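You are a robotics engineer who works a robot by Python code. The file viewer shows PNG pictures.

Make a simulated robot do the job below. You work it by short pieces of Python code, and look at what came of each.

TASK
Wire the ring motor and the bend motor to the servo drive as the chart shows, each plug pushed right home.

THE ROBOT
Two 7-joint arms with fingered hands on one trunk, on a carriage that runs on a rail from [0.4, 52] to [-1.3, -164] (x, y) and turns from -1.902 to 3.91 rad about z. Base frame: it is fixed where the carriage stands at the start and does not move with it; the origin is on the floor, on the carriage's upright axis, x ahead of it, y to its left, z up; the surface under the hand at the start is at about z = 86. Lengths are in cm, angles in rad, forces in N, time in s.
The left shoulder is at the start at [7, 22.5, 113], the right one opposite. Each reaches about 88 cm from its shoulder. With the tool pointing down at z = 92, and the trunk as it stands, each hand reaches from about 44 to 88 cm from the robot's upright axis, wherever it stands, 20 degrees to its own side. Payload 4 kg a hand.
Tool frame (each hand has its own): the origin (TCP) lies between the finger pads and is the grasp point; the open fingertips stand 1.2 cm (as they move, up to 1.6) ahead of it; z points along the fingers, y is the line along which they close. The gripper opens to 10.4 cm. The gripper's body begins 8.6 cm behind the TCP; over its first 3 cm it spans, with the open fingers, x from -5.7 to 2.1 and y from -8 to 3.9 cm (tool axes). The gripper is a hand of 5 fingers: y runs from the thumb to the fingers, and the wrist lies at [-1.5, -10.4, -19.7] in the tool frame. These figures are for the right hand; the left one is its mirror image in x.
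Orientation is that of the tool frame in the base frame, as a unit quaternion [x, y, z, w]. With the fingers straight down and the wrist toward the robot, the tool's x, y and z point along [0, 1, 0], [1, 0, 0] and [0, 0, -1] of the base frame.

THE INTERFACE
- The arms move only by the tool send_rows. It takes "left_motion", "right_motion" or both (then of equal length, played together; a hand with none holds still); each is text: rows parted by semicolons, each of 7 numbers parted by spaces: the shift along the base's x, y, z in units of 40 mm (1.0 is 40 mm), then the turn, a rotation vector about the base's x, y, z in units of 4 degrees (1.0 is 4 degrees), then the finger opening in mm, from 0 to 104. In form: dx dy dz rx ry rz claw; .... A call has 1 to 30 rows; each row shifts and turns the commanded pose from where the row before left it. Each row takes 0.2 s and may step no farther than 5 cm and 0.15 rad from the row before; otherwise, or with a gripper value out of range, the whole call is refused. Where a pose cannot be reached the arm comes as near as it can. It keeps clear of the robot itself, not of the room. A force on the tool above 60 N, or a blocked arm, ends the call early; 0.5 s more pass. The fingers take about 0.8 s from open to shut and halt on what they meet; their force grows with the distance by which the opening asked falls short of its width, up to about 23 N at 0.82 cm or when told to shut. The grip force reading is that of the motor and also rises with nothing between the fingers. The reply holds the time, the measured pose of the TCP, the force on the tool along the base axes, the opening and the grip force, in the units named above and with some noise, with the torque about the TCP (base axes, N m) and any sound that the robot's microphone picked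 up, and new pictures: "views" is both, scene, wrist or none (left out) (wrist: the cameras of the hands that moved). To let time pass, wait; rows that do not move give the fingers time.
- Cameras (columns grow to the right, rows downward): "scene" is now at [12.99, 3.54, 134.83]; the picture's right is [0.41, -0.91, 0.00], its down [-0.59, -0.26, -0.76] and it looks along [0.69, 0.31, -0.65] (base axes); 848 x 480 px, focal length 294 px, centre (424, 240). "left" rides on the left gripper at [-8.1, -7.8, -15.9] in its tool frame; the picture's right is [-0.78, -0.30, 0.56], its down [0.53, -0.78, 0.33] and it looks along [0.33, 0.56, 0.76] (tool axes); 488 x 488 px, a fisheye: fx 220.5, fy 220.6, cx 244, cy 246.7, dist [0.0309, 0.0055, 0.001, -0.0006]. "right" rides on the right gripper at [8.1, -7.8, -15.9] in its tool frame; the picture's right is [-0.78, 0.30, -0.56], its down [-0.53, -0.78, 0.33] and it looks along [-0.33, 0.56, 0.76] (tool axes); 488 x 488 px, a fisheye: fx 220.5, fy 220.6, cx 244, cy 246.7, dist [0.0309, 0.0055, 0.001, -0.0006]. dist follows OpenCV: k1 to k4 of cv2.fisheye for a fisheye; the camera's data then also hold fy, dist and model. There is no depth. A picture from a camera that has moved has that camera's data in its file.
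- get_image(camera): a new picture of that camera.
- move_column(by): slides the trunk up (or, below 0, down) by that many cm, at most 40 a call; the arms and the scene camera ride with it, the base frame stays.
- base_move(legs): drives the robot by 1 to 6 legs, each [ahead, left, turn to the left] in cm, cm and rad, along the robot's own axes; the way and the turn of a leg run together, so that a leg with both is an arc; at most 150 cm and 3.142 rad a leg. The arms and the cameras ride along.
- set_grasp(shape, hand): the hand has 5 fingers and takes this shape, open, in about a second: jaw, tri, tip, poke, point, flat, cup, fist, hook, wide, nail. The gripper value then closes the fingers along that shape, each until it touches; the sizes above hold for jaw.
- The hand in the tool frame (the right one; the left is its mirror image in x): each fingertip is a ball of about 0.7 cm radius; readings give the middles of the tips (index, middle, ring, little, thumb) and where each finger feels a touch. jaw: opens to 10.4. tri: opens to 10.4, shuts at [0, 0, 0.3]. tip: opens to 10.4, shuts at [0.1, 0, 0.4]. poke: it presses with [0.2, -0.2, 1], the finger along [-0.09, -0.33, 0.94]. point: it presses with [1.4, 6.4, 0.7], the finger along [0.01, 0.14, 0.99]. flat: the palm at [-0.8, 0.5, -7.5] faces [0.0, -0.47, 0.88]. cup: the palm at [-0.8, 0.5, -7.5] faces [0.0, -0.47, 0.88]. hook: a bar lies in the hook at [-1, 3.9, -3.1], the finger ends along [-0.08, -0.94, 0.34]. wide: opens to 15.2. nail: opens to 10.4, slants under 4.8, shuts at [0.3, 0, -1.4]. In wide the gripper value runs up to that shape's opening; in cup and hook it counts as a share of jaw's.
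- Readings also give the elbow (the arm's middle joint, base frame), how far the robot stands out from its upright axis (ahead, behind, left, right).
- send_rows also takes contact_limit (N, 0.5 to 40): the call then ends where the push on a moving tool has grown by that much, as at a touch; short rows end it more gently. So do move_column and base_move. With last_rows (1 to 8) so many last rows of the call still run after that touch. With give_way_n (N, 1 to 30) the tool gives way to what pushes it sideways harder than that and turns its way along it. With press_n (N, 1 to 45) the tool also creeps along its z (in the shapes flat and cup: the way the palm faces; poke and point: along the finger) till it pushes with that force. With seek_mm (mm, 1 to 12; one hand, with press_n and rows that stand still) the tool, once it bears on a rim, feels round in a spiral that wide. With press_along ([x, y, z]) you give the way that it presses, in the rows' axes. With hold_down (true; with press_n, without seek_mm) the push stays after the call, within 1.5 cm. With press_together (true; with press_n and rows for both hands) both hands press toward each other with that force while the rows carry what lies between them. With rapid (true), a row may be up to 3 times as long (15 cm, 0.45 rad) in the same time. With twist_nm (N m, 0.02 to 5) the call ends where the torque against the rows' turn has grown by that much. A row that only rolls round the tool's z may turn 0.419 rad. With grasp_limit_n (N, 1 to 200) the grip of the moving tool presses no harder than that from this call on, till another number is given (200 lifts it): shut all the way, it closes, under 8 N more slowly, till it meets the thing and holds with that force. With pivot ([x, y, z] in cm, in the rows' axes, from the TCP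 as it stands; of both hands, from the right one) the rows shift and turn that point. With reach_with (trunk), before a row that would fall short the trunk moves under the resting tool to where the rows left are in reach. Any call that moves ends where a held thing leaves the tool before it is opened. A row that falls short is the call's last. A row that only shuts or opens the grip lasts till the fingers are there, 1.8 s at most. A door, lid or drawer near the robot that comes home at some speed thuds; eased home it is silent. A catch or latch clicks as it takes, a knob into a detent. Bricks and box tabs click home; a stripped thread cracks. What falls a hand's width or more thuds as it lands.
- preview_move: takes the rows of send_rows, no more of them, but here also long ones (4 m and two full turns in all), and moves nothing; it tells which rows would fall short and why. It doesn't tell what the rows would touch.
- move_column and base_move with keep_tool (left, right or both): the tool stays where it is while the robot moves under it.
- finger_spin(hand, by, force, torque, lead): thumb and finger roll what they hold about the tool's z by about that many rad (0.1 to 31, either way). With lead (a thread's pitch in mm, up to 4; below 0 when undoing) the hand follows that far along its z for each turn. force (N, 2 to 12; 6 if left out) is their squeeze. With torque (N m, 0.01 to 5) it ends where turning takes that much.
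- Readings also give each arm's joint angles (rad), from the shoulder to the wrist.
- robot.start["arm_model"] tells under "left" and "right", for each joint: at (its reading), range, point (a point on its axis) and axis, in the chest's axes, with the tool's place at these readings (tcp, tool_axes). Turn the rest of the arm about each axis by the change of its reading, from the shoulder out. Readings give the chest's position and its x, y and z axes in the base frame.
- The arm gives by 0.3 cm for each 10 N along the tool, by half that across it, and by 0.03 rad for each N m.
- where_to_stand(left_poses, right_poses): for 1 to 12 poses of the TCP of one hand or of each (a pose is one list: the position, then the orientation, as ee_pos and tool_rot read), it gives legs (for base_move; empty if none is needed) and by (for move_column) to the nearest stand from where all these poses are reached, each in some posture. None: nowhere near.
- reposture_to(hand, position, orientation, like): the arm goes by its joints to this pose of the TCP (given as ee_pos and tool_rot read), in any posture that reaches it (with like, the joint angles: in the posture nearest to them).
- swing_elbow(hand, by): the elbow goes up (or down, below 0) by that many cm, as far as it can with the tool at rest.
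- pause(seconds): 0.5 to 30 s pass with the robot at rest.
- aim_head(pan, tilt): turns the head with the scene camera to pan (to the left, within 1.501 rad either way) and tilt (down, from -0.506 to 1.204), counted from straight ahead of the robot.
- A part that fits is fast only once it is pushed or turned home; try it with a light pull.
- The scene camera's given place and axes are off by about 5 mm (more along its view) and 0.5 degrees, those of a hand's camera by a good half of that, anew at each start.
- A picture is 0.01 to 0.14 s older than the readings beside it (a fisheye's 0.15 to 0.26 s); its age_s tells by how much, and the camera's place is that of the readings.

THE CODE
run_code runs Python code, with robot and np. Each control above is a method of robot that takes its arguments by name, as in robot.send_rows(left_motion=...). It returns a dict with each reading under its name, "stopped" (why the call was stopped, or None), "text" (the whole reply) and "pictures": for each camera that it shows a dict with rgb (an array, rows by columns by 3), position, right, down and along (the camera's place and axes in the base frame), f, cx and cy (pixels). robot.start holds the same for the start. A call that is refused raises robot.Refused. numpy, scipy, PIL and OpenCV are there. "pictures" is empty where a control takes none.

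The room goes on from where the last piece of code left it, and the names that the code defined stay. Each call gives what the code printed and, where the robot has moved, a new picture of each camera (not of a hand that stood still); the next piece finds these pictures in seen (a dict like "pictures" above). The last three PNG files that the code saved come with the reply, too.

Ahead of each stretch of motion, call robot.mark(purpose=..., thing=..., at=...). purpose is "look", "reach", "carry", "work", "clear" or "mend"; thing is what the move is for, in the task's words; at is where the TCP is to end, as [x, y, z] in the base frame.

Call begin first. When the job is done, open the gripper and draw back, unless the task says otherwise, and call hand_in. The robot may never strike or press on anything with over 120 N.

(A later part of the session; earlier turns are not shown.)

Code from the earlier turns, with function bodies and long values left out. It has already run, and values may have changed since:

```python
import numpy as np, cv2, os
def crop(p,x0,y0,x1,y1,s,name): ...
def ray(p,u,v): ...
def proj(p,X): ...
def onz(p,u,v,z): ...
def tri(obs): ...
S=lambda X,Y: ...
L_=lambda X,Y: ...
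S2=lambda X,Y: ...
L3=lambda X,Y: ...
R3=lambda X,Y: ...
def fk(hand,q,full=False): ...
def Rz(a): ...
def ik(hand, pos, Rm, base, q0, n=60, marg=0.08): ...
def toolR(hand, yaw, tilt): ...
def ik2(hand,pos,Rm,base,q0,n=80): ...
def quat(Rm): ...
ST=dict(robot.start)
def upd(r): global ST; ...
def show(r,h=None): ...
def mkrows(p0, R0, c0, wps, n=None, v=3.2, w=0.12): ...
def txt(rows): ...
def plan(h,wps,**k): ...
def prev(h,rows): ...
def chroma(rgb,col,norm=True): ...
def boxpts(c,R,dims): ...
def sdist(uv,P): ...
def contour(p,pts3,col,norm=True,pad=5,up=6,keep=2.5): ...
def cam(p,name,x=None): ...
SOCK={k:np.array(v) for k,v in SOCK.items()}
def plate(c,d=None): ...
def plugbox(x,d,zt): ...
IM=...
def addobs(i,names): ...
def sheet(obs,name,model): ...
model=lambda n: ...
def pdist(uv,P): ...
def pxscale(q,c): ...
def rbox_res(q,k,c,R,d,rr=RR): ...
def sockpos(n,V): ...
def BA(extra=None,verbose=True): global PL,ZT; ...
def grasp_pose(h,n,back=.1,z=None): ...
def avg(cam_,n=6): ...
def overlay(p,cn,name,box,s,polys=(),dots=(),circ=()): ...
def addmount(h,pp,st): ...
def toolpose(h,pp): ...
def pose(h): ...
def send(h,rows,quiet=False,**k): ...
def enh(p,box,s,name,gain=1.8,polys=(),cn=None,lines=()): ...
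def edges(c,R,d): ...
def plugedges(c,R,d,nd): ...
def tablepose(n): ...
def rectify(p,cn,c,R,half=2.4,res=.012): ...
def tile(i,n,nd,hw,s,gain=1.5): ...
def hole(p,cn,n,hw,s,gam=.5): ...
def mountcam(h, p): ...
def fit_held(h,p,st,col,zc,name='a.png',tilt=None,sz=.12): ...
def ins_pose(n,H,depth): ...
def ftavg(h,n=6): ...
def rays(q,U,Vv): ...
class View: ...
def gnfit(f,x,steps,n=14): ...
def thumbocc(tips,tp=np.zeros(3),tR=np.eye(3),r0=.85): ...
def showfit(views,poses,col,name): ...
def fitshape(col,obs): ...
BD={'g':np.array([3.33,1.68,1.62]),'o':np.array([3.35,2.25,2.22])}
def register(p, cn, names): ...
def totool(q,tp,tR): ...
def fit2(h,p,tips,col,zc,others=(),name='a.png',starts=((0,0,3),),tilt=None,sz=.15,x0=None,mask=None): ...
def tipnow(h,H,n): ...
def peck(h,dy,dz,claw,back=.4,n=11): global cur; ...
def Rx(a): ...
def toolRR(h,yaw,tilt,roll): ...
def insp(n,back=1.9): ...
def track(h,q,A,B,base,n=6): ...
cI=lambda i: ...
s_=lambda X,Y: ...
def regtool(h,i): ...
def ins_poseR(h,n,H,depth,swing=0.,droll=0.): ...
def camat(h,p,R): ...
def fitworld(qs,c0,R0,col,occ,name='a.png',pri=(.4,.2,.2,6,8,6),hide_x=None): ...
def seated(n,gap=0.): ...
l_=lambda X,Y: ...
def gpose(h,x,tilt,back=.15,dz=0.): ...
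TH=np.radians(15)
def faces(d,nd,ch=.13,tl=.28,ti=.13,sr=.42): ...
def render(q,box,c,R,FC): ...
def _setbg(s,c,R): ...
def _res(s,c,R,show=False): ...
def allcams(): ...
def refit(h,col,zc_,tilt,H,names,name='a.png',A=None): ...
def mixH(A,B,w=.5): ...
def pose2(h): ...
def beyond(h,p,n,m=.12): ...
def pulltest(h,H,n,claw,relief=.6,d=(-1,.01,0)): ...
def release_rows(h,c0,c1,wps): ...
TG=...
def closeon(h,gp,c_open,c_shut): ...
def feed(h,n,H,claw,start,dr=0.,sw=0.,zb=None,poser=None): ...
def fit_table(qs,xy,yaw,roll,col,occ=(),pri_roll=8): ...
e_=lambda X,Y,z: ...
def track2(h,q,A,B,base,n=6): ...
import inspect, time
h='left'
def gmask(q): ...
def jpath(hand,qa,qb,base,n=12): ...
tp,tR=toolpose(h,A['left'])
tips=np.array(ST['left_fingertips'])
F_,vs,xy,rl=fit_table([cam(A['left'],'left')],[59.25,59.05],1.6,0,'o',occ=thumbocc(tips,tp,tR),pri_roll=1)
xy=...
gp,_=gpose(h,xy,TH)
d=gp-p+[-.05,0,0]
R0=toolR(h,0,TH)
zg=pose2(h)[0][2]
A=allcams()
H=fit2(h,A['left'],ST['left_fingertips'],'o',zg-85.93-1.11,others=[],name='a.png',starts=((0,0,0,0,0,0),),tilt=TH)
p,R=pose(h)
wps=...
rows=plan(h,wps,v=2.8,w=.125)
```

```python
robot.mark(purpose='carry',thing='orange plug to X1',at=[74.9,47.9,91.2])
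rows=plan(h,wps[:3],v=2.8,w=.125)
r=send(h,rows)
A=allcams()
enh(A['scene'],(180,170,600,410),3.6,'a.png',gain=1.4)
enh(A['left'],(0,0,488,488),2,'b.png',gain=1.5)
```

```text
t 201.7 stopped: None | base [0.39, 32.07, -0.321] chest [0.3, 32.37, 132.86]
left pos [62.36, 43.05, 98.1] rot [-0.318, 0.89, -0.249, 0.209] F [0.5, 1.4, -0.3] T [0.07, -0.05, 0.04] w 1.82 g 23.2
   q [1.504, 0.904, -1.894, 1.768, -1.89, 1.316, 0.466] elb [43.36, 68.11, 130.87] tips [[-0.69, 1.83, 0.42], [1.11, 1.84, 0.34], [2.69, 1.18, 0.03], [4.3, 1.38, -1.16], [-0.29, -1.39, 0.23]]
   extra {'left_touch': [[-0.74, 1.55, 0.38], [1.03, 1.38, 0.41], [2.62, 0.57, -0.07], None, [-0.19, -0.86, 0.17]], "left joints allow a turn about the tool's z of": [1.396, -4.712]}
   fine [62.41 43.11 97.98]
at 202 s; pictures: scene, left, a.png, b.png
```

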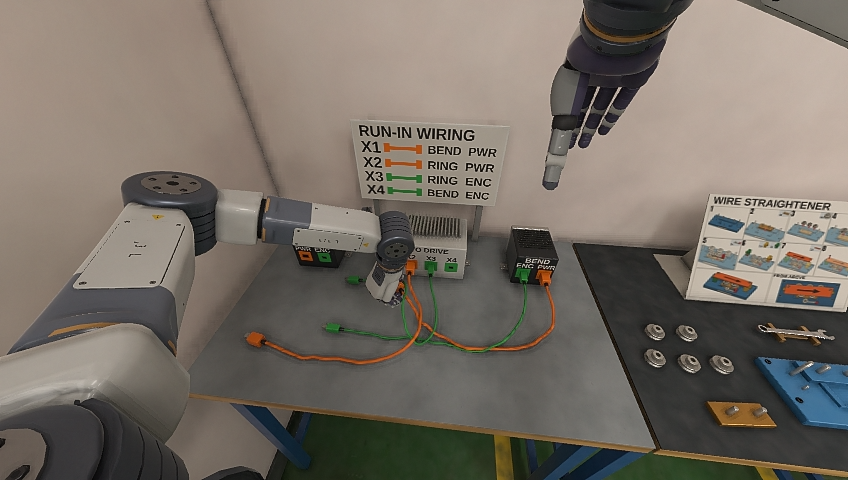

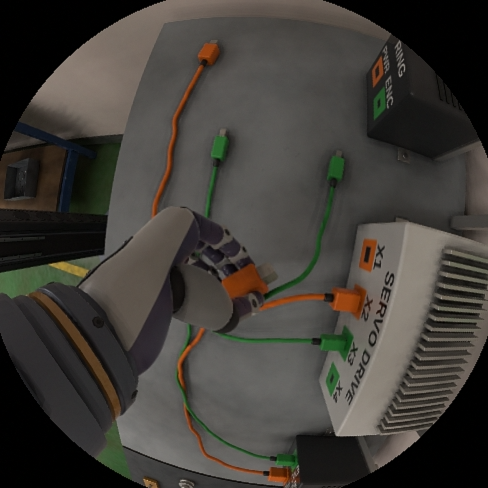

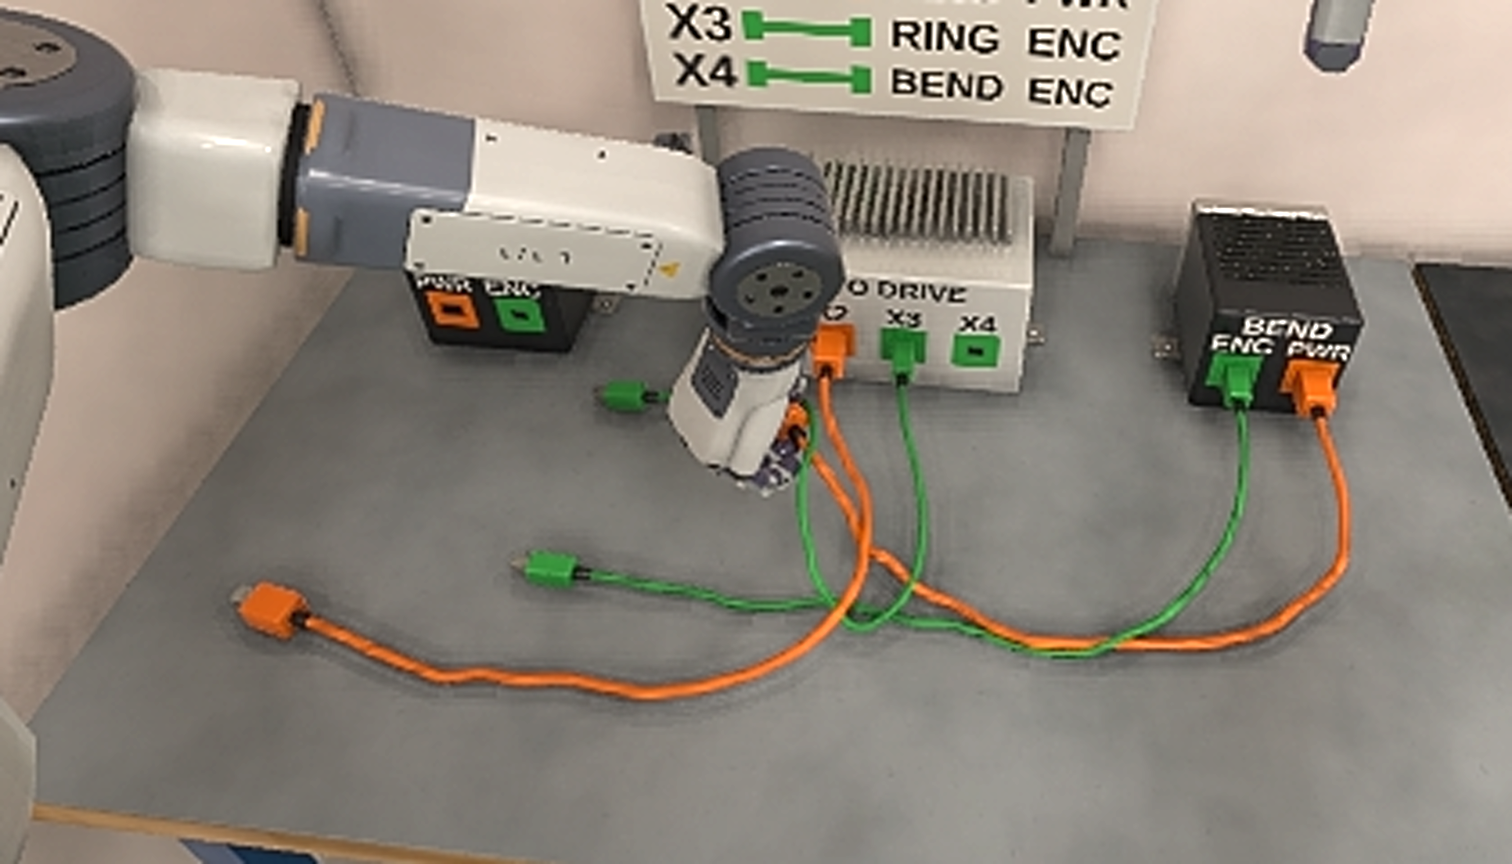

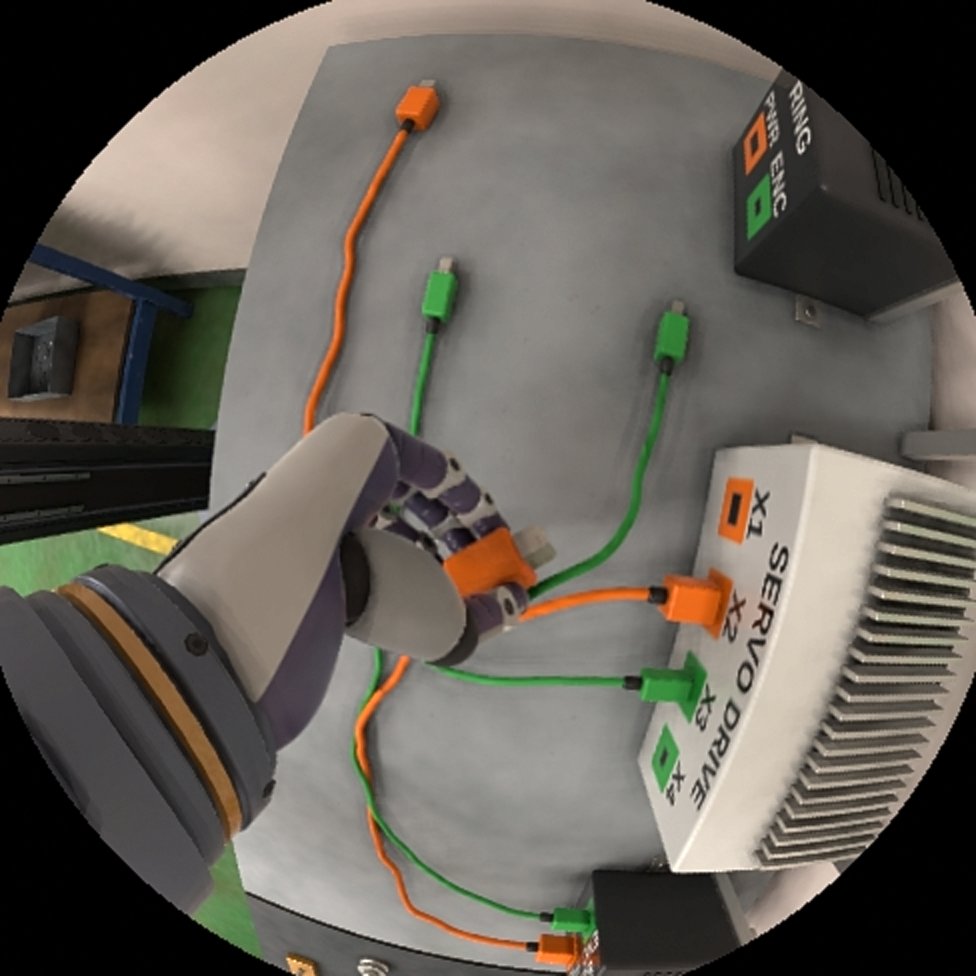

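```python
q=cam(A['left'],'left')
print('g1L',onz(q,336,167,87.2),'g2L',onz(q,220,147,87.2),'o2L',onz(q,209,53,87.5))
dp=np.array([61.3,50.5,87.72]);dR=toolR(h,1.25,TH)
robot.mark(purpose='mend',thing='orange plug for X1, laid down clear of the green lead',at=dp.tolist())
rows=plan(h,[(np.array([61.2,48.5,93.]),toolRR(h,1.15,TH,np.radians(6)),9),(dp+[0,0,1.2],dR,9)],v=2.4,w=.12)
r=send(h,rows)
p,R=pose2(h);d=dp-p
r=send(h,[np.r_[d*f_/4,0,0,0,9] for f_ in (.4,.35,.25)],contact_limit=4)
A=allcams()
enh(A['scene'],(180,170,600,410),3.6,'a.png',gain=1.4)
enh(A['left'],(0,0,488,488),2,'b.png',gain=1.5)
```

```text
g1L [72.04 58.71 87.2 ] g2L [55.49 59.25 87.2 ] o2L [50.41 77.02 87.5 ]
t 204.4 stopped: None | base [0.39, 32.07, -0.321] chest [0.27, 32.35, 132.86]
left pos [61.13, 50.42, 88.94] rot [-0.581, 0.803, 0.075, 0.108] F [-1.5, 0.0, -1.3] T [0.02, -0.03, 0.01] w 1.81 g 23.2
   q [1.276, 0.532, -1.895, 0.883, -1.443, 1.73, 0.454] elb [46.31, 57.03, 123.45] tips [[-0.69, 1.83, 0.42], [1.11, 1.84, 0.34], [2.69, 1.18, 0.03], [4.3, 1.38, -1.16], [-0.29, -1.39, 0.23]]
   extra {'left_touch': [[-0.72, 1.52, 0.3], [1.01, 1.4, 0.45], [2.6, 0.56, -0.1], None, [-0.17, -0.97, 0.22]], "left joints allow a turn about the tool's z of": [3.665, -2.269]}
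   fine [61.34 50.28 88.93]
t 205.4 stopped: None | base [0.39, 32.07, -0.321] chest [0.29, 32.33, 132.86]
left pos [61.46, 50.62, 87.81] rot [-0.58, 0.805, 0.077, 0.103] F [0.7, 0.5, 0.2] T [0.01, 0.03, -0.02] w 1.81 g 22.8
   q [1.251, 0.508, -1.897, 0.824, -1.445, 1.721, 0.419] elb [46.17, 56.37, 122.42] tips [[-0.69, 1.83, 0.42], [1.11, 1.84, 0.34], [2.69, 1.18, 0.03], [4.3, 1.38, -1.16], [-0.29, -1.39, 0.23]]
   extra {'left_touch': [[-0.71, 1.46, 0.47], [0.96, 1.35, 0.35], [2.56, 0.51, -0.06], None, [-0.2, -0.95, 0.22]], "left joints allow a turn about the tool's z of": [3.665, -2.269]}
   fine [61.34 50.6  87.69]
at 205 s; pictures: scene, left, a.png, b.png
```

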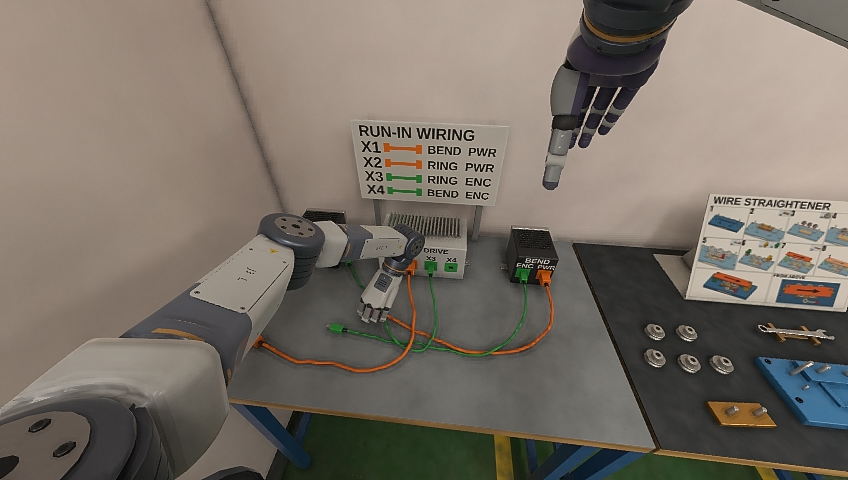

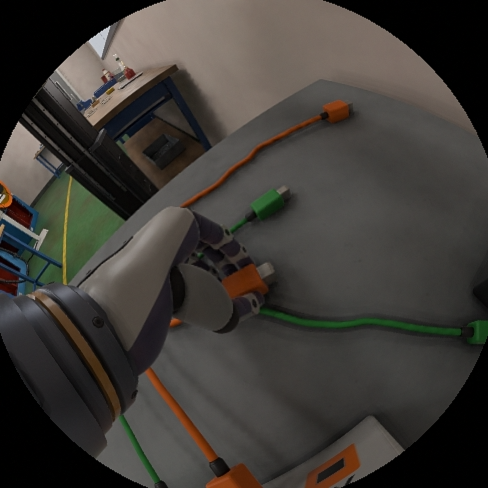

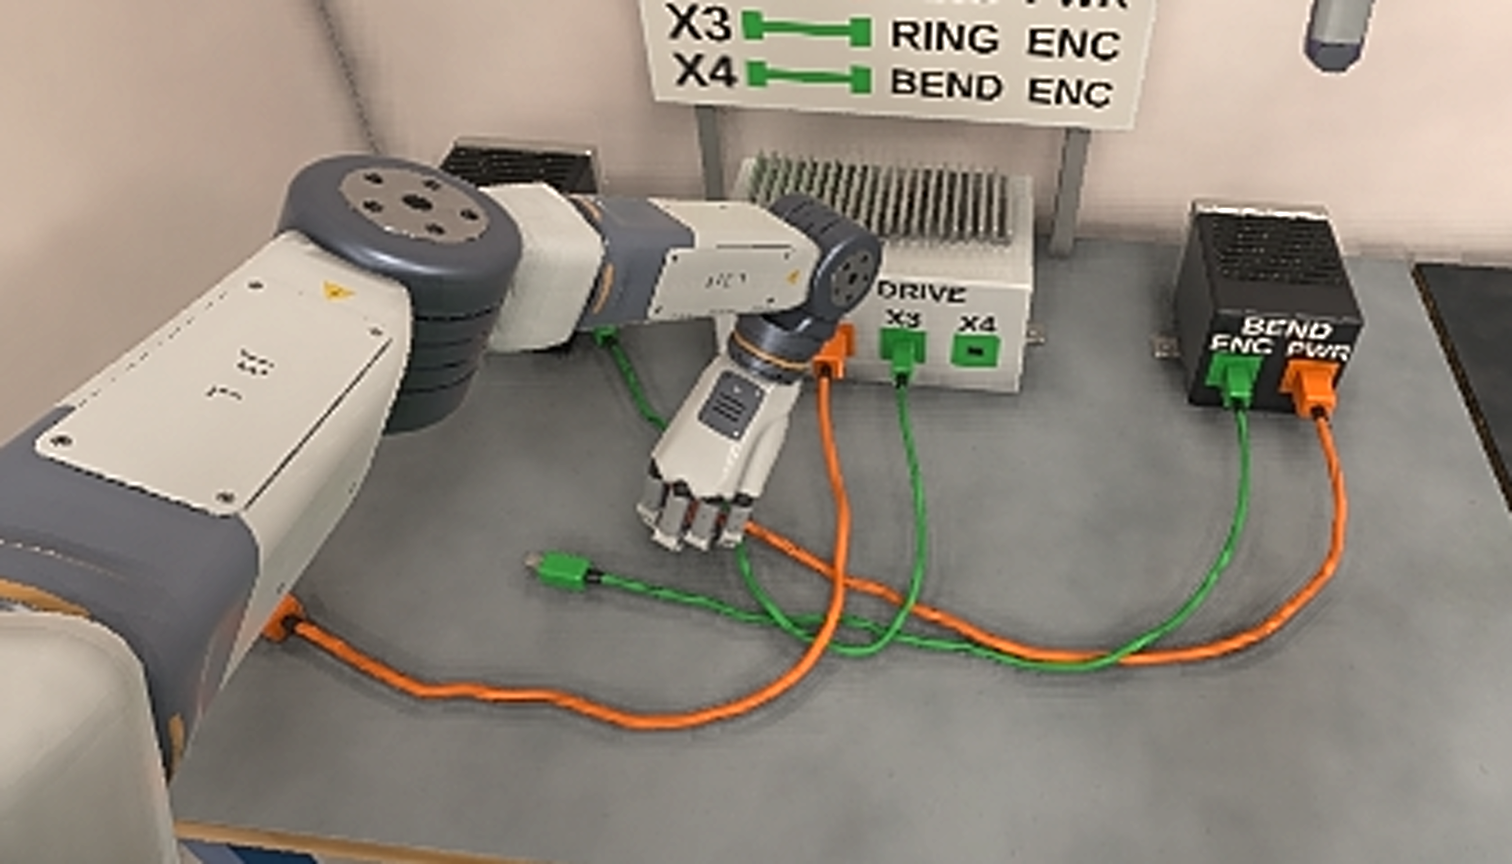

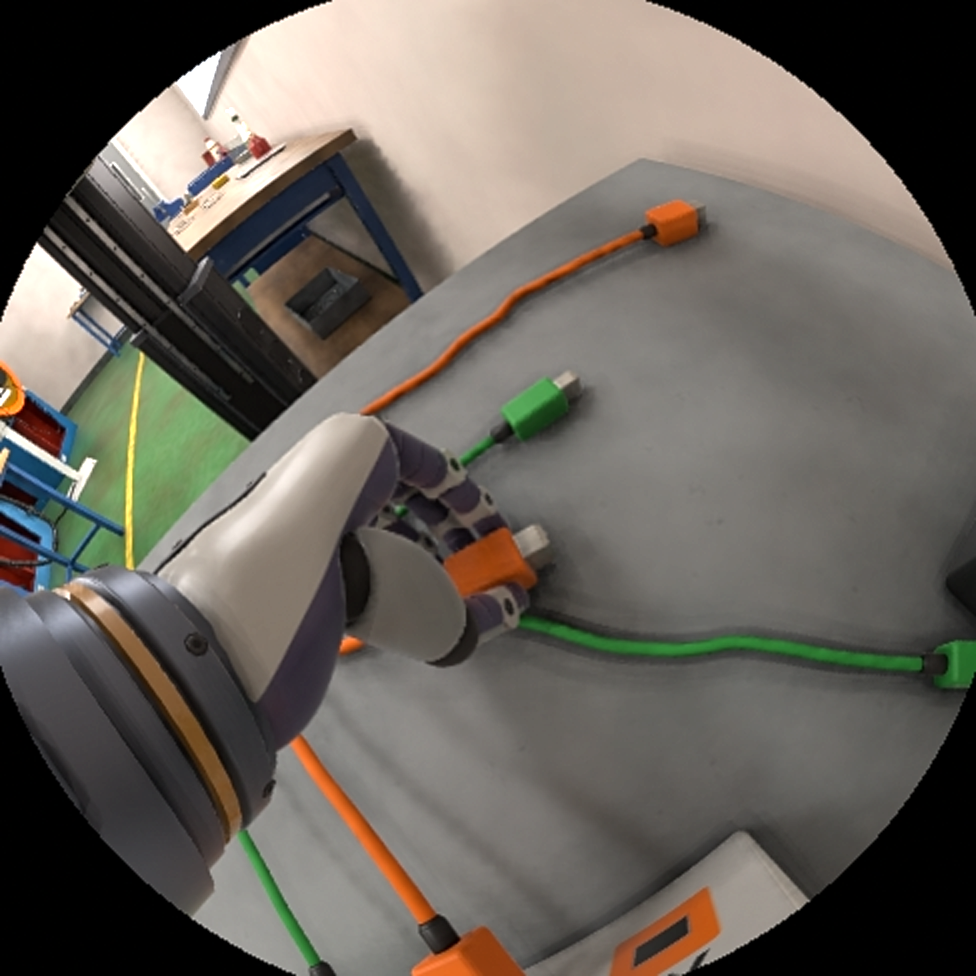

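```python
q=cam(A['left'],'left');qs_=cam(A['scene'],'scene');qr=cam(A['right'],'right')
print('g1 boot',onz(q,467,331.5,86.75),onz(qs_,180+607/3.6,170+343/3.6,86.75))
for u,v in [(265,311),(300,322),(335,324),(372,321),(420,328),(460,331)]:print(onz(q,u,v,86.2))
print('g2L',onz(q,268,204,87.2),'o2L',onz(q,336,111,87.5))
u,v=proj(qr,[78,63,87]).astype(int);print(u,v)
enh(A['right'],(0,120,160,280),6,'a.png',gain=1.6)
enh(A['left'],(400,250,488,400),6,'b.png',gain=2.2)
print(onz(cI('l14'),376,181,86), onz(cI('l14'),337,177.5,85.9))
```

```text
g1 boot [77.98 61.58 86.75] [78.18 61.71 86.75]
[63.8  50.61 86.2 ]
[66.65 52.27 86.2 ]
[68.83 54.29 86.2 ]
[70.89 56.65 86.2 ]
[74.44 59.08 86.2 ]
[77.61 61.43 86.2 ]
g2L [55.56 58.17 87.2 ] o2L [50.35 76.89 87.5 ]
40 190
[83.77 63.66 86.  ] [77.09 65.42 85.9 ]
at 205 s; pictures: a.png, b.png
```

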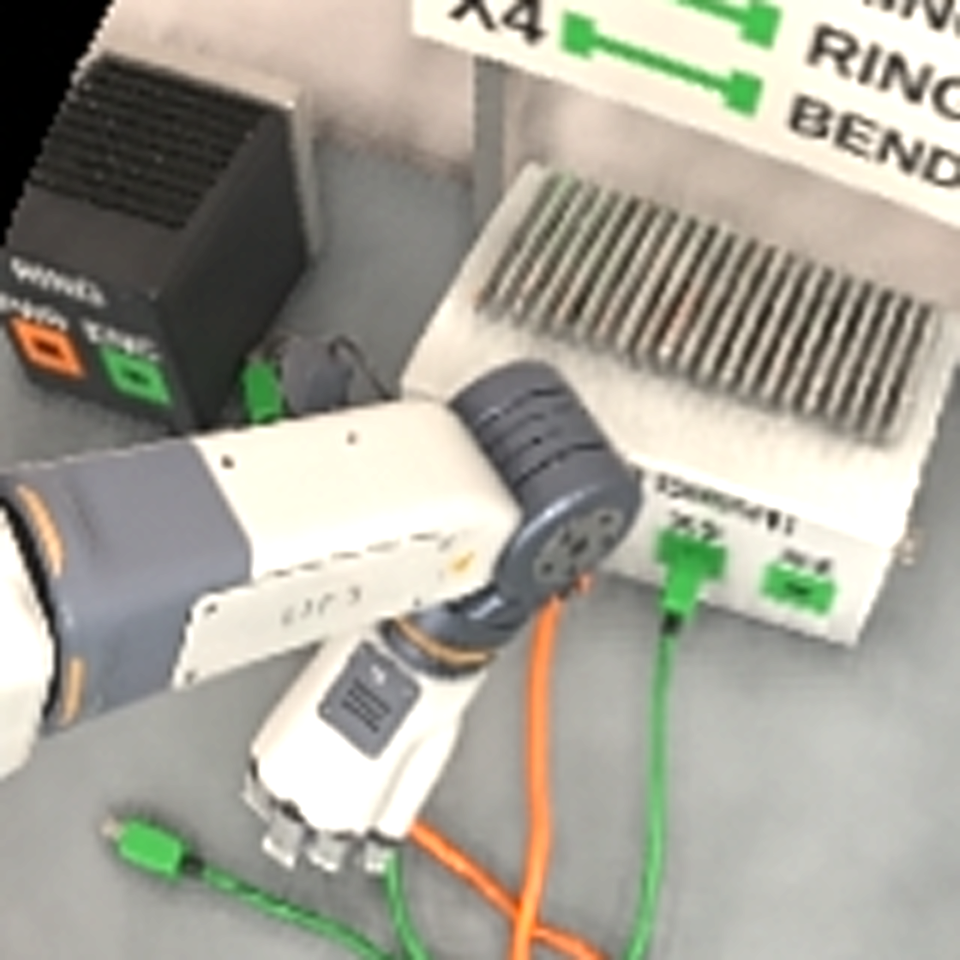

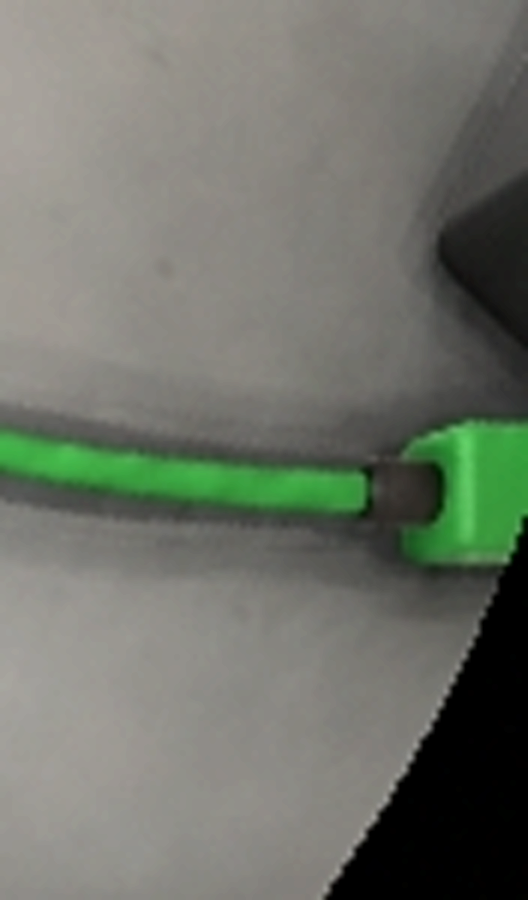

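```python
hr='right'
def seq_eval(hand,q0,seq,base,n=4):
    q,e,P,m=ik2(hand,seq[0][0],seq[0][1],base,q0,n=60);em=e;mm=m;ey=P[3][1];ez=P[3][2];qs_=[q.copy()];el=[P[3]]
    for a_,b_ in zip(seq[:-1],seq[1:]):
        q,e,P,m,y_,z_=track2(hand,q,a_,b_,base,n);em=max(em,e);mm=min(mm,m);ey=max(ey,y_);ez=min(ez,z_);qs_.append(q.copy());el.append(P[3])
    return em,mm,ey,ez,qs_,el
d86=np.radians(86)
sA=[gpose(hr,[55.5,58.2,1.45],TG),(np.array([56,45,98.]),toolRR(hr,.8,TG,.4)),(np.array([63,30,97.]),toolRR(hr,.2,TG,1.0)),(np.array([69,28.6,92.]),toolRR(hr,0,TG,d86)),(np.array([75,28.6,91.1]),toolRR(hr,0,TG,d86))]
sB=[gpose(hr,[50.35,76.9,1.25],TH),(np.array([58,77,96.]),toolRR(hr,.6,TH,.6)),(np.array([69,73.7,92.]),toolRR(hr,0,TH,d86)),(np.array([75.1,73.7,91.2]),toolRR(hr,0,TH,d86))]
print(ST['right_joint angles'])
seeds={'n':[1.2,.5,1.7,2.0,-.4,-1.5,-2.0],'n2':[1.2,.5,-1.7,2.0,.4,-1.5,2.0],'f':[1.5,.5,-1.3,1.6,-1.7,1.7,-1.0],'f2':[1.3,.5,-1.3,1.6,-1.7,1.7,0.5]}
t0=time.time()
for nm,sq in (('A',sA),('B',sB)):
  for base in [(42,.35,122),(48,.5,122),(52,.5,122),(52,.7,122),(52,.9,122),(52,.7,130)]:
    for sn,sd_ in seeds.items():
        em,mm,ey,ez,qq,el=seq_eval(hr,sd_,sq,base,3)
        if em<.02: print(nm,base,sn,round(mm,2),round(ey),round(ez),qq[0],qq[-1],el[0].round(),el[-1].round())
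print(time.time()-t0)
```

```text
[2.028, 0.237, -1.278, 1.658, -1.738, 1.829, -1.772]
A (42, 0.35, 122) n2 0.36 22 104 [ 1.02  0.41 -1.37  1.75  0.4  -1.56  1.81] [ 0.65  0.83 -0.41  1.03  1.71 -1.25  1.83] [ 44.  22. 106.] [ 38.   6. 104.]
A (42, 0.35, 122) f 0.44 25 110 [ 1.51  0.36 -1.97  1.75 -2.42  1.3  -0.93] [ 0.89  1.   -1.03  1.03 -0.98  1.03 -1.4 ] [ 49.  25. 119.] [ 39.   3. 110.]
A (42, 0.35, 122) f2 0.44 25 110 [ 1.51  0.36 -1.97  1.75 -2.42  1.3  -0.93] [ 0.89  1.   -1.03  1.03 -0.98  1.03 -1.4 ] [ 49.  25. 119.] [ 39.   3. 110.]
A (48, 0.5, 122) n2 0.23 22 105 [ 0.9   0.77 -1.28  2.03  0.4  -1.56  1.86] [ 0.3   1.01 -0.04  1.03  1.8  -1.33  1.71] [ 46.  22. 107.] [ 37.  10. 105.]
A (48, 0.5, 122) f 0.3 24 114 [ 1.4   0.77 -1.88  2.03 -2.56  1.39 -0.95] [ 0.67  1.29 -0.97  1.03 -0.69  1.05 -1.62] [ 50.  24. 117.] [ 40.   7. 114.]
A (48, 0.5, 122) f2 0.3 24 114 [ 1.4   0.77 -1.88  2.03 -2.56  1.39 -0.95] [ 0.67  1.29 -0.97  1.03 -0.69  1.05 -1.62] [ 50.  24. 117.] [ 40.   7. 114.]
A (52, 0.5, 122) n2 0.12 22 106 [ 0.84  0.89 -1.23  2.11  0.39 -1.52  1.84] [ 0.31  1.04 -0.02  0.92  1.83 -1.39  1.62] [ 45.  22. 107.] [ 38.  13. 106.]
A (52, 0.5, 122) f 0.24 23 114 [ 1.32  0.91 -1.8   2.11 -2.62  1.38 -1.02] [ 0.66  1.3  -0.97  0.92 -0.64  1.14 -1.7 ] [ 49.  23. 116.] [ 39.  11. 114.]
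A (52, 0.5, 122) f2 0.24 23 114 [ 1.32  0.91 -1.8   2.11 -2.62  1.38 -1.02] [ 0.66  1.3  -0.97  0.92 -0.64  1.14 -1.7 ] [ 49.  23. 116.] [ 39.  11. 114.]
A (52, 0.7, 122) n2 0.03 22 105 [ 0.66  1.17 -1.11  2.25  0.39 -1.49  1.98] [ 2.93  2.12 -2.54  0.98  1.8  -1.46  1.6 ] [ 47.  22. 111.] [ 38.  15. 105.]
A (52, 0.7, 122) f 0.17 23 116 [ 1.09  1.21 -1.61  2.25 -2.7   1.42 -1.  ] [ 0.47  1.58 -1.27  0.98 -0.03  1.08 -2.02] [ 50.  23. 116.] [ 43.  14. 121.]
A (52, 0.7, 122) f2 0.17 24 116 [ 1.1   1.21 -1.61  2.25 -2.7   1.42 -1.  ] [ 0.47  1.58 -1.27  0.98 -0.03  1.08 -2.02] [ 50.  24. 116.] [ 43.  14. 121.]
A (52, 0.9, 122) n 0.05 75 124 [ 1.81 -0.35  2.47  2.36 -0.21 -0.9  -1.59] [ 2.32  1.38  2.23  0.94 -2.15 -1.36  0.65] [ 34.  75. 128.] [ 51.  26. 124.]
A (52, 0.9, 122) n2 0.09 25 108 [ 0.55  1.5  -1.15  2.36  0.39 -1.36  2.23] [ 2.44  2.17 -2.16  0.94  1.96 -1.45  1.5 ] [ 51.  25. 119.] [ 38.  17. 108.]
A (52, 0.9, 122) f 0.09 25 117 [ 0.69  1.5  -1.3   2.36 -2.75  1.36 -0.9 ] [ 1.9   1.95 -2.37  0.94 -0.43  1.19 -1.89] [ 51.  25. 119.] [ 41.  15. 117.]
A (52, 0.9, 122) f2 0.09 25 117 [ 0.71  1.5  -1.32  2.36 -2.75  1.36 -0.9 ] [ 1.9   1.95 -2.37  0.94 -0.43  1.19 -1.89] [ 51.  25. 119.] [ 41.  15. 117.]
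B (42, 0.35, 122) n2 0.19 42 101 [ 1.07 -0.21 -1.4   1.12  0.33 -1.62  2.02] [ 1.13 -0.11 -0.48  0.32  1.1  -0.83  2.11] [ 39.  42. 107.] [ 42.  39. 109.]
B (42, 0.35, 122) f 0.15 44 110 [ 1.45 -0.25 -1.94  1.12 -2.22  1.39 -0.81] [ 1.22 -0.04 -1.24  0.32 -1.29  0.71 -1.02] [ 41.  44. 117.] [ 44.  37. 111.]
B (42, 0.35, 122) f2 0.15 44 110 [ 1.45 -0.25 -1.94  1.12 -2.22  1.39 -0.81] [ 1.22 -0.04 -1.24  0.32 -1.29  0.71 -1.02] [ 41.  44. 117.] [ 44.  37. 111.]
B (48, 0.5, 122) n2 0.22 42 95 [ 1.02  0.16 -1.37  1.56  0.34 -1.79  2.13] [ 0.76  0.06  0.    1.    0.69 -1.19  2.22] [ 45.  42. 105.] [40. 42. 99.]
B (48, 0.5, 122) f 0.49 47 109 [ 1.56  0.09 -2.03  1.56 -2.22  1.44 -0.56] [ 1.11  0.53 -1.28  1.   -1.48  0.62 -0.63] [ 48.  47. 121.] [ 49.  31. 109.]
B (48, 0.5, 122) f2 0.49 47 109 [ 1.56  0.09 -2.03  1.56 -2.22  1.44 -0.56] [ 1.11  0.53 -1.28  1.   -1.48  0.62 -0.63] [ 48.  47. 121.] [ 49.  31. 109.]
B (52, 0.5, 122) n2 0.19 43 94 [ 1.    0.28 -1.38  1.71  0.35 -1.81  2.15] [ 0.7   0.12  0.04  1.11  0.73 -1.25  2.21] [ 46.  43. 104.] [40. 43. 97.]
B (52, 0.5, 122) f 0.51 48 109 [ 1.57  0.19 -2.06  1.71 -2.25  1.46 -0.51] [ 1.08  0.63 -1.26  1.11 -1.47  0.63 -0.64] [ 49.  48. 121.] [ 49.  31. 109.]
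B (52, 0.5, 122) f2 0.51 48 109 [ 1.57  0.19 -2.06  1.71 -2.25  1.46 -0.51] [ 1.08  0.63 -1.26  1.11 -1.47  0.63 -0.64] [ 49.  48. 121.] [ 49.  31. 109.]
B (52, 0.7, 122) n2 0.13 46 92 [ 0.97  0.53 -1.34  1.89  0.39 -1.87  2.26] [ 0.54  0.19  0.32  1.33  0.68 -1.37  2.2 ] [ 49.  44. 105.] [39. 46. 94.]
B (52, 0.7, 122) f 0.47 49 110 [ 1.58  0.45 -2.08  1.89 -2.29  1.53 -0.41] [ 0.95  0.96 -1.2   1.33 -1.48  0.54 -0.53] [ 53.  49. 121.] [ 51.  30. 110.]
B (52, 0.7, 122) f2 0.47 49 110 [ 1.58  0.45 -2.08  1.89 -2.29  1.53 -0.41] [ 0.95  0.96 -1.2   1.33 -1.48  0.54 -0.53] [ 53.  49. 121.] [ 51.  30. 110.]
B (52, 0.9, 122) n2 0.09 47 91 [ 0.86  0.78 -1.25  2.05  0.41 -1.91  2.36] [ 0.38  0.3   0.55  1.48  0.74 -1.44  2.21] [ 52.  45. 106.] [39. 47. 93.]
B (52, 0.9, 122) f 0.39 51 114 [ 1.53  0.74 -2.05  2.05 -2.36  1.62 -0.35] [ 0.75  1.28 -1.1   1.48 -1.36  0.41 -0.54] [ 56.  51. 120.] [ 53.  30. 114.]
B (52, 0.9, 122) f2 0.39 51 114 [ 1.53  0.74 -2.05  2.05 -2.36  1.62 -0.35] [ 0.75  1.28 -1.1   1.48 -1.36  0.41 -0.54] [ 56.  51. 120.] [ 53.  30. 114.]
B (52, 0.7, 130) n2 0.05 51 99 [ 0.4   0.27 -0.78  1.74 -0.22 -1.73  1.79] [ 0.5   0.19  0.31  1.14  0.74 -1.19  2.05] [ 36.  42. 100.] [ 38.  45. 102.]
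B (52, 0.7, 130) f 0.43 50 114 [ 1.39  0.41 -2.1   1.74 -2.43  1.47 -0.38] [ 0.83  0.84 -1.15  1.14 -1.35  0.47 -0.79] [ 52.  50. 123.] [ 50.  32. 114.]
B (52, 0.7, 130) f2 0.43 50 114 [ 1.39  0.41 -2.1   1.74 -2.43  1.47 -0.38] [ 0.83  0.84 -1.15  1.14 -1.35  0.47 -0.79] [ 52.  50. 123.] [ 50.  32. 114.]
14.352236032485962
at 205 s; pictures: none, as the robot has not moved
```

```python
for base in [(48,.5,133),(48,.5,128),(46,.45,133),(50,.5,133),(50,.4,133),(52,.35,133),(48,.4,128)]:
    for nm,sq in (('A',sA),('B',sB)):
        em,mm,ey,ez,qq,el=seq_eval(hr,seeds['f'],sq,base,3)
        print(nm,base,round(em,3),round(mm,2),round(ey),round(ez),qq[0],qq[-1],el[0].round(),el[-1].round())
def world(hand,q,base):
    Rb=Rz(base[1]);c=np.array([0.008*base[0],base[0],base[2]]);T,RT,P,Ax=fk(hand,np.array(q,float),True)
    return Rb@T+c,Rb@RT,P@Rb.T+c
for qp in ([2.0,-.1,-1.4,1.5,-1.7,1.8,0.4],[1.9,-.1,-1.6,1.3,-1.5,1.8,0.4],[1.9,-.1,-1.6,1.3,-1.5,1.8,-.6],[1.8,0,-1.7,1.5,-1.4,1.7,0.],[1.9,0,-1.5,1.3,-1.6,1.8,-0.3]):
    p_,R_,P=world('left',qp,(50,.45,133));print(qp,'tcp',p_.round(),'z',R_[:,2].round(2),'cam',camat('left',p_,R_).round(),'look',(R_@[.33,.56,.76]).round(2),'sh',P[1].round(),'elb',P[3].round(),'wr',P[5].round())
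```

```text
A (48, 0.5, 133) 0.0 0.1 26 117 [ 1.2   0.68 -1.95  1.81 -2.76  1.24 -0.85] [ 0.57  1.   -0.8   0.65 -0.79  1.13 -1.83] [ 49.  26. 122.] [ 41.  13. 117.]
B (48, 0.5, 133) 0.0 0.44 48 115 [ 1.31  0.04 -2.08  1.34 -2.4   1.35 -0.55] [ 0.96  0.33 -1.16  0.61 -1.28  0.58 -1.09] [ 46.  48. 123.] [ 46.  37. 115.]
A (48, 0.5, 128) 0.0 0.18 25 116 [ 1.29  0.73 -1.91  1.92 -2.68  1.31 -0.9 ] [ 0.58  1.15 -0.88  0.86 -0.72  1.07 -1.72] [ 50.  25. 120.] [ 40.   9. 116.]
B (48, 0.5, 128) 0.0 0.47 47 112 [ 1.42  0.07 -2.06  1.46 -2.32  1.4  -0.55] [ 1.02  0.44 -1.24  0.83 -1.39  0.58 -0.84] [ 47.  47. 122.] [ 47.  34. 112.]
A (46, 0.45, 133) 0.0 0.16 27 117 [ 1.25  0.55 -1.99  1.73 -2.7   1.23 -0.84] [ 0.65  0.93 -0.84  0.67 -0.87  1.1  -1.77] [ 49.  27. 123.] [ 41.  11. 117.]
B (46, 0.45, 133) 0.0 0.23 47 115 [ 1.28 -0.08 -2.05  1.2  -2.39  1.32 -0.63] [ 1.04  0.09 -1.1   0.27 -1.19  0.65 -1.31] [ 43.  47. 122.] [ 44.  41. 117.]
A (50, 0.5, 133) 0.0 0.06 26 117 [ 1.17  0.74 -1.91  1.85 -2.8   1.24 -0.87] [ 0.59  1.   -0.81  0.56 -0.78  1.18 -1.88] [ 49.  26. 122.] [ 41.  15. 117.]
B (50, 0.5, 133) 0.0 0.44 48 115 [ 1.32  0.09 -2.09  1.42 -2.42  1.36 -0.52] [ 0.94  0.39 -1.16  0.7  -1.29  0.58 -1.07] [ 47.  48. 124.] [ 46.  36. 115.]
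A (50, 0.4, 133) 0.0 0.11 26 117 [ 1.21  0.61 -1.96  1.77 -2.76  1.21 -0.9 ] [ 0.77  0.84 -0.88  0.42 -0.89  1.23 -1.88] [ 47.  26. 122.] [ 41.  16. 117.]
B (50, 0.4, 133) 0.0 0.37 47 115 [ 1.3  -0.03 -2.07  1.32 -2.42  1.33 -0.6 ] [ 1.01  0.17 -1.14  0.42 -1.22  0.65 -1.25] [ 44.  47. 123.] [ 44.  40. 116.]
A (52, 0.35, 133) 0.013 0.03 26 117 [ 1.2   0.61 -1.94  1.77 -2.77  1.19 -0.94] [ 0.95  0.67 -0.93  0.06 -0.95  1.37 -2.04] [ 46.  26. 122.] [ 43.  23. 118.]
B (52, 0.35, 133) 0.0 0.32 47 114 [ 1.3  -0.03 -2.08  1.35 -2.44  1.32 -0.6 ] [ 1.02  0.12 -1.13  0.36 -1.2   0.69 -1.32] [ 44.  47. 123.] [ 43.  41. 116.]
A (48, 0.4, 128) 0.0 0.22 25 114 [ 1.33  0.59 -1.95  1.84 -2.64  1.28 -0.92] [ 0.74  1.   -0.93  0.78 -0.87  1.12 -1.68] [ 48.  25. 120.] [ 40.  10. 114.]
B (48, 0.4, 128) 0.0 0.35 46 112 [ 1.39 -0.05 -2.04  1.35 -2.33  1.37 -0.63] [ 1.07  0.24 -1.23  0.63 -1.33  0.63 -0.98] [ 45.  46. 121.] [ 45.  36. 112.]
[2.0, -0.1, -1.4, 1.5, -1.7, 1.8, 0.4] tcp [ 52.  57. 135.] z [ 0.79 -0.19 -0.59] cam [ 47.  60. 154.] look [ 0.25  0.03 -0.97] sh [ -3.  73. 133.] elb [ 27.  82. 147.] wr [ 39.  53. 153.]
[1.9, -0.1, -1.6, 1.3, -1.5, 1.8, 0.4] tcp [ 54.  64. 125.] z [ 0.6  -0.04 -0.8 ] cam [ 53.  67. 144.] look [-0.07  0.02 -1.  ] sh [ -3.  73. 133.] elb [ 28.  82. 144.] wr [ 48.  57. 145.]
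[1.9, -0.1, -1.6, 1.3, -1.5, 1.8, -0.6] tcp [ 52.  61. 124.] z [ 0.11 -0.32 -0.94] cam [ 58.  59. 142.] look [-0.24  0.27 -0.93] sh [ -3.  73. 133.] elb [ 28.  82. 144.] wr [ 48.  57. 145.]
[1.8, 0, -1.7, 1.5, -1.4, 1.7, 0.0] tcp [ 48.  63. 115.] z [ 0.26 -0.31 -0.92] cam [ 54.  66. 134.] look [-0.34  0.05 -0.94] sh [ -3.  73. 133.] elb [ 28.  86. 140.] wr [ 46.  60. 137.]
[1.9, 0, -1.5, 1.3, -1.6, 1.8, -0.3] tcp [ 55.  66. 129.] z [ 0.42 -0.32 -0.85] cam [ 58.  67. 148.] look [-0.1   0.11 -0.99] sh [ -3.  73. 133.] elb [ 27.  85. 144.] wr [ 48.  62. 150.]
at 205 s; pictures: none, as the robot has not moved
```

```python
h='left'
p,R=pose2(h);dp=np.array([58.9,47.7,87.74])
robot.mark(purpose='mend',thing='orange plug for X1, laid down clear of the green lead',at=dp.tolist())
rows=mkrows(p,R,9,[((p+dp)/2+[0,0,.5],R,9),(dp,R,9)],n=5)
r=send(h,rows,quiet=True);print(r['stopped'],r['left_ft_force'],r['left_ee_pos'])
robot.mark(purpose='clear',thing='orange plug for X1',at=[57,48,101])
r=send(h,np.vstack([[[0,0,0,0,0,0,22],[0,0,0,0,0,0,29]],mkrows(dp,R,29,[(dp+[0,0,3.5],R,31),(np.array([57,48,101.]),R,40)],v=3.2)]))
A=allcams()
enh(A['scene'],(180,170,600,410),3.6,'a.png',gain=1.4)
enh(A['left'],(0,0,488,488),2,'b.png',gain=1.5)
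```

```text
None [-0.3, 0.8, -0.1] [58.83, 47.71, 87.78]
t 209.3 stopped: None | base [0.39, 32.07, -0.321] chest [0.19, 32.31, 133.32]
left pos [56.85, 48.07, 101.08] rot [-0.579, 0.805, 0.076, 0.103] F [-0.2, 0.2, 0.7] T [0.0, -0.02, -0.01] w 3.81 g 0.1
   q [1.52, 0.698, -1.911, 1.347, -1.312, 1.855, 0.728] elb [46.17, 61.92, 131.1] tips [[-0.59, 2.68, 0.39], [1.09, 2.7, 0.38], [2.83, 2.7, 0.0], [4.27, 3.01, -1.19], [-0.01, -2.69, 0.3]]
   extra {"left joints allow a turn about the tool's z of": [3.84, -2.269]}
   fine [ 56.96  48.08 101.07]
at 209 s; pictures: scene, left, a.png, b.png
```

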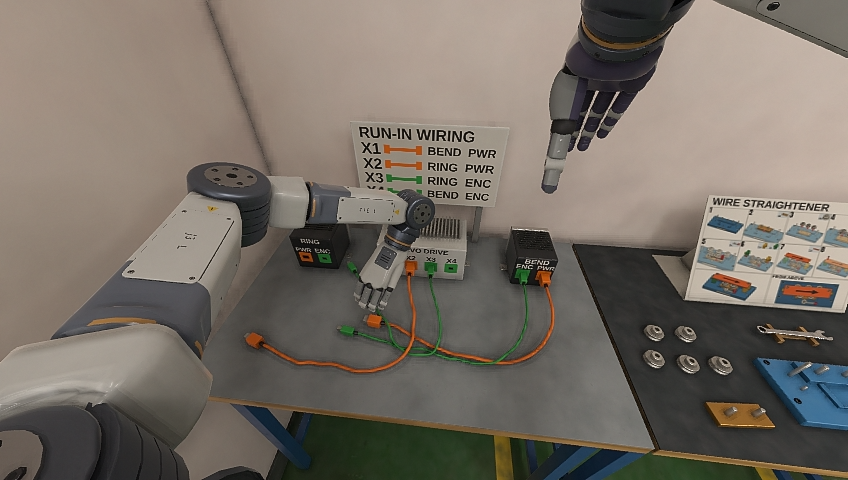

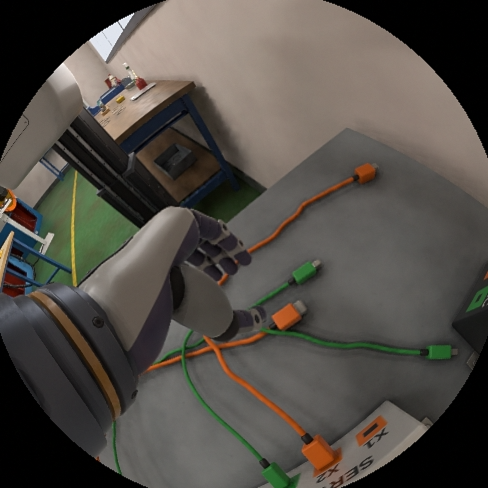

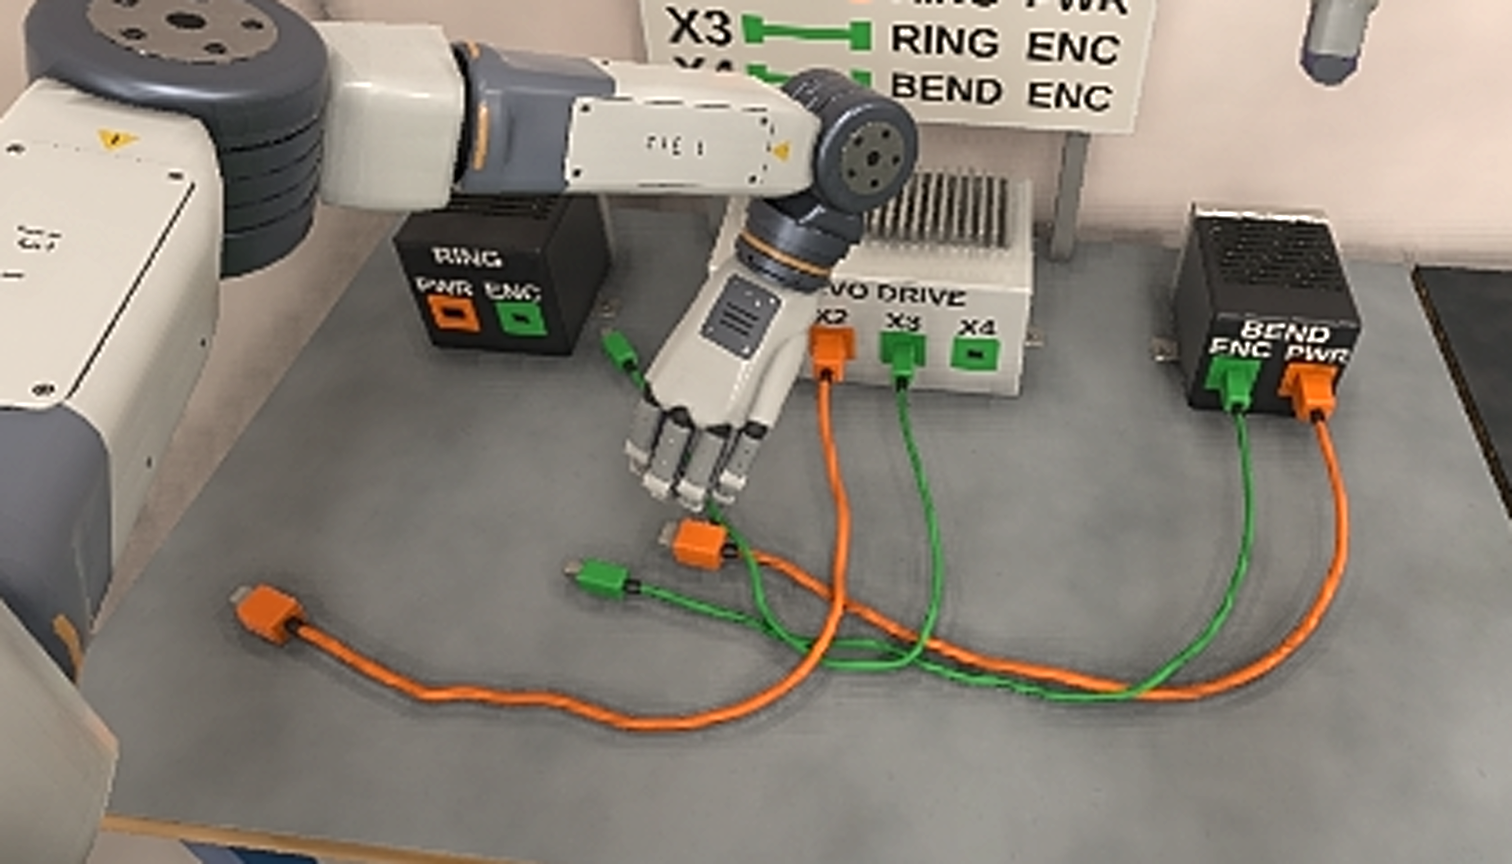

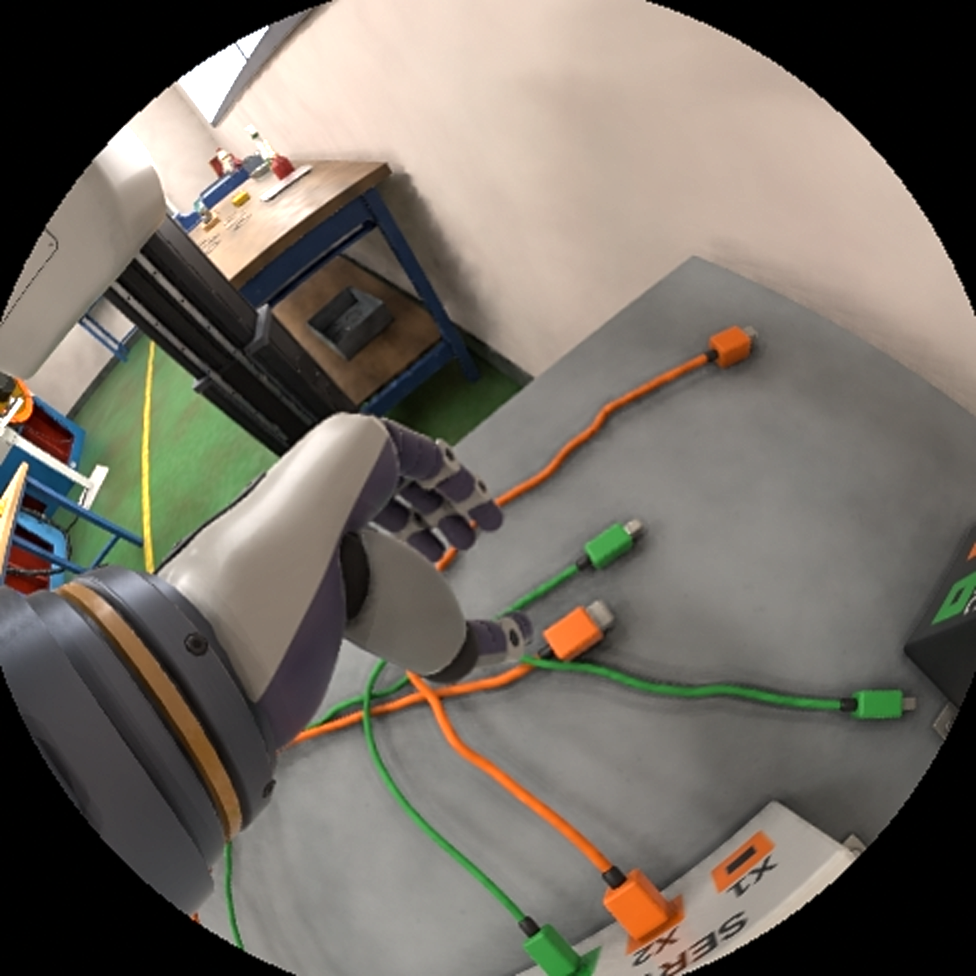

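```python
IM['l16']=('left',A['left']);IM['s16']=('scene',A['scene']);addobs('l16','X1');addobs('s16','X4 RE RP');BA(verbose=False)
qs=[cI('l16'),cI('s16')];LOOSE={}
out=[]
for nm,col,uv,yw in (('g1L','g',(439,352),.66),('g2L','g',(305,272),1.3),('o1L','o',(287,316),1.3),('o2L','o',(366,173),1.25)):
    xy_=onz(qs[0],*uv,87.1 if col=='g' else 87.4)[:2]
    for roll in (0,90):
        print(nm,roll,end=' ');F_,vs,xy,rl=fit_table(qs,xy_,yw,roll,col)
        if roll==0:LOOSE[nm]=xy
        if nm=='g1L':showfit(vs,[F_]*2,col,'a.png' if roll==0 else 'b.png')
```

```text
it 9 cost 1480.4114623889777 8786
g1L 0 c [77.46 60.65 86.83] yaw 0.696 pitch 1.0 roll -2.3 +- [0.03 0.69 2.1 ] cost 46.7 15.4
g1L 90 c [77.44 60.66 86.83] yaw 0.704 pitch 0.4 roll 87.9 +- [0.03 0.56 1.22] cost 56.8 18.4
g2L 0 c [54.92 55.31 86.83] yaw 1.401 pitch -1.6 roll -0.1 +- [0.02 0.64 2.15] cost 76.6 21.1
g2L 90 c [54.95 55.28 86.91] yaw 1.401 pitch -2.5 roll 91.0 +- [0.02 0.63 2.  ] cost 92.3 25.2
o1L 0 c [58.31 48.91 87.28] yaw 1.452 pitch -3.1 roll -2.6 +- [0.01 0.4  0.73] cost 148.8 32.3
o1L 90 c [58.31 48.9  87.27] yaw 1.454 pitch -2.8 roll 86.9 +- [0.01 0.4  0.69] cost 147.7 31.4
o2L 0 c [49.75 77.46 87.26] yaw 1.25 pitch -2.3 roll 3.4 +- [0.02 0.64 1.26] cost 106.4 29.6
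o2L 90 c [49.76 77.45 87.27] yaw 1.247 pitch -2.5 roll 93.3 +- [0.02 0.65 1.25] cost 109.7 30.6
at 209 s; pictures: a.png, b.png
```

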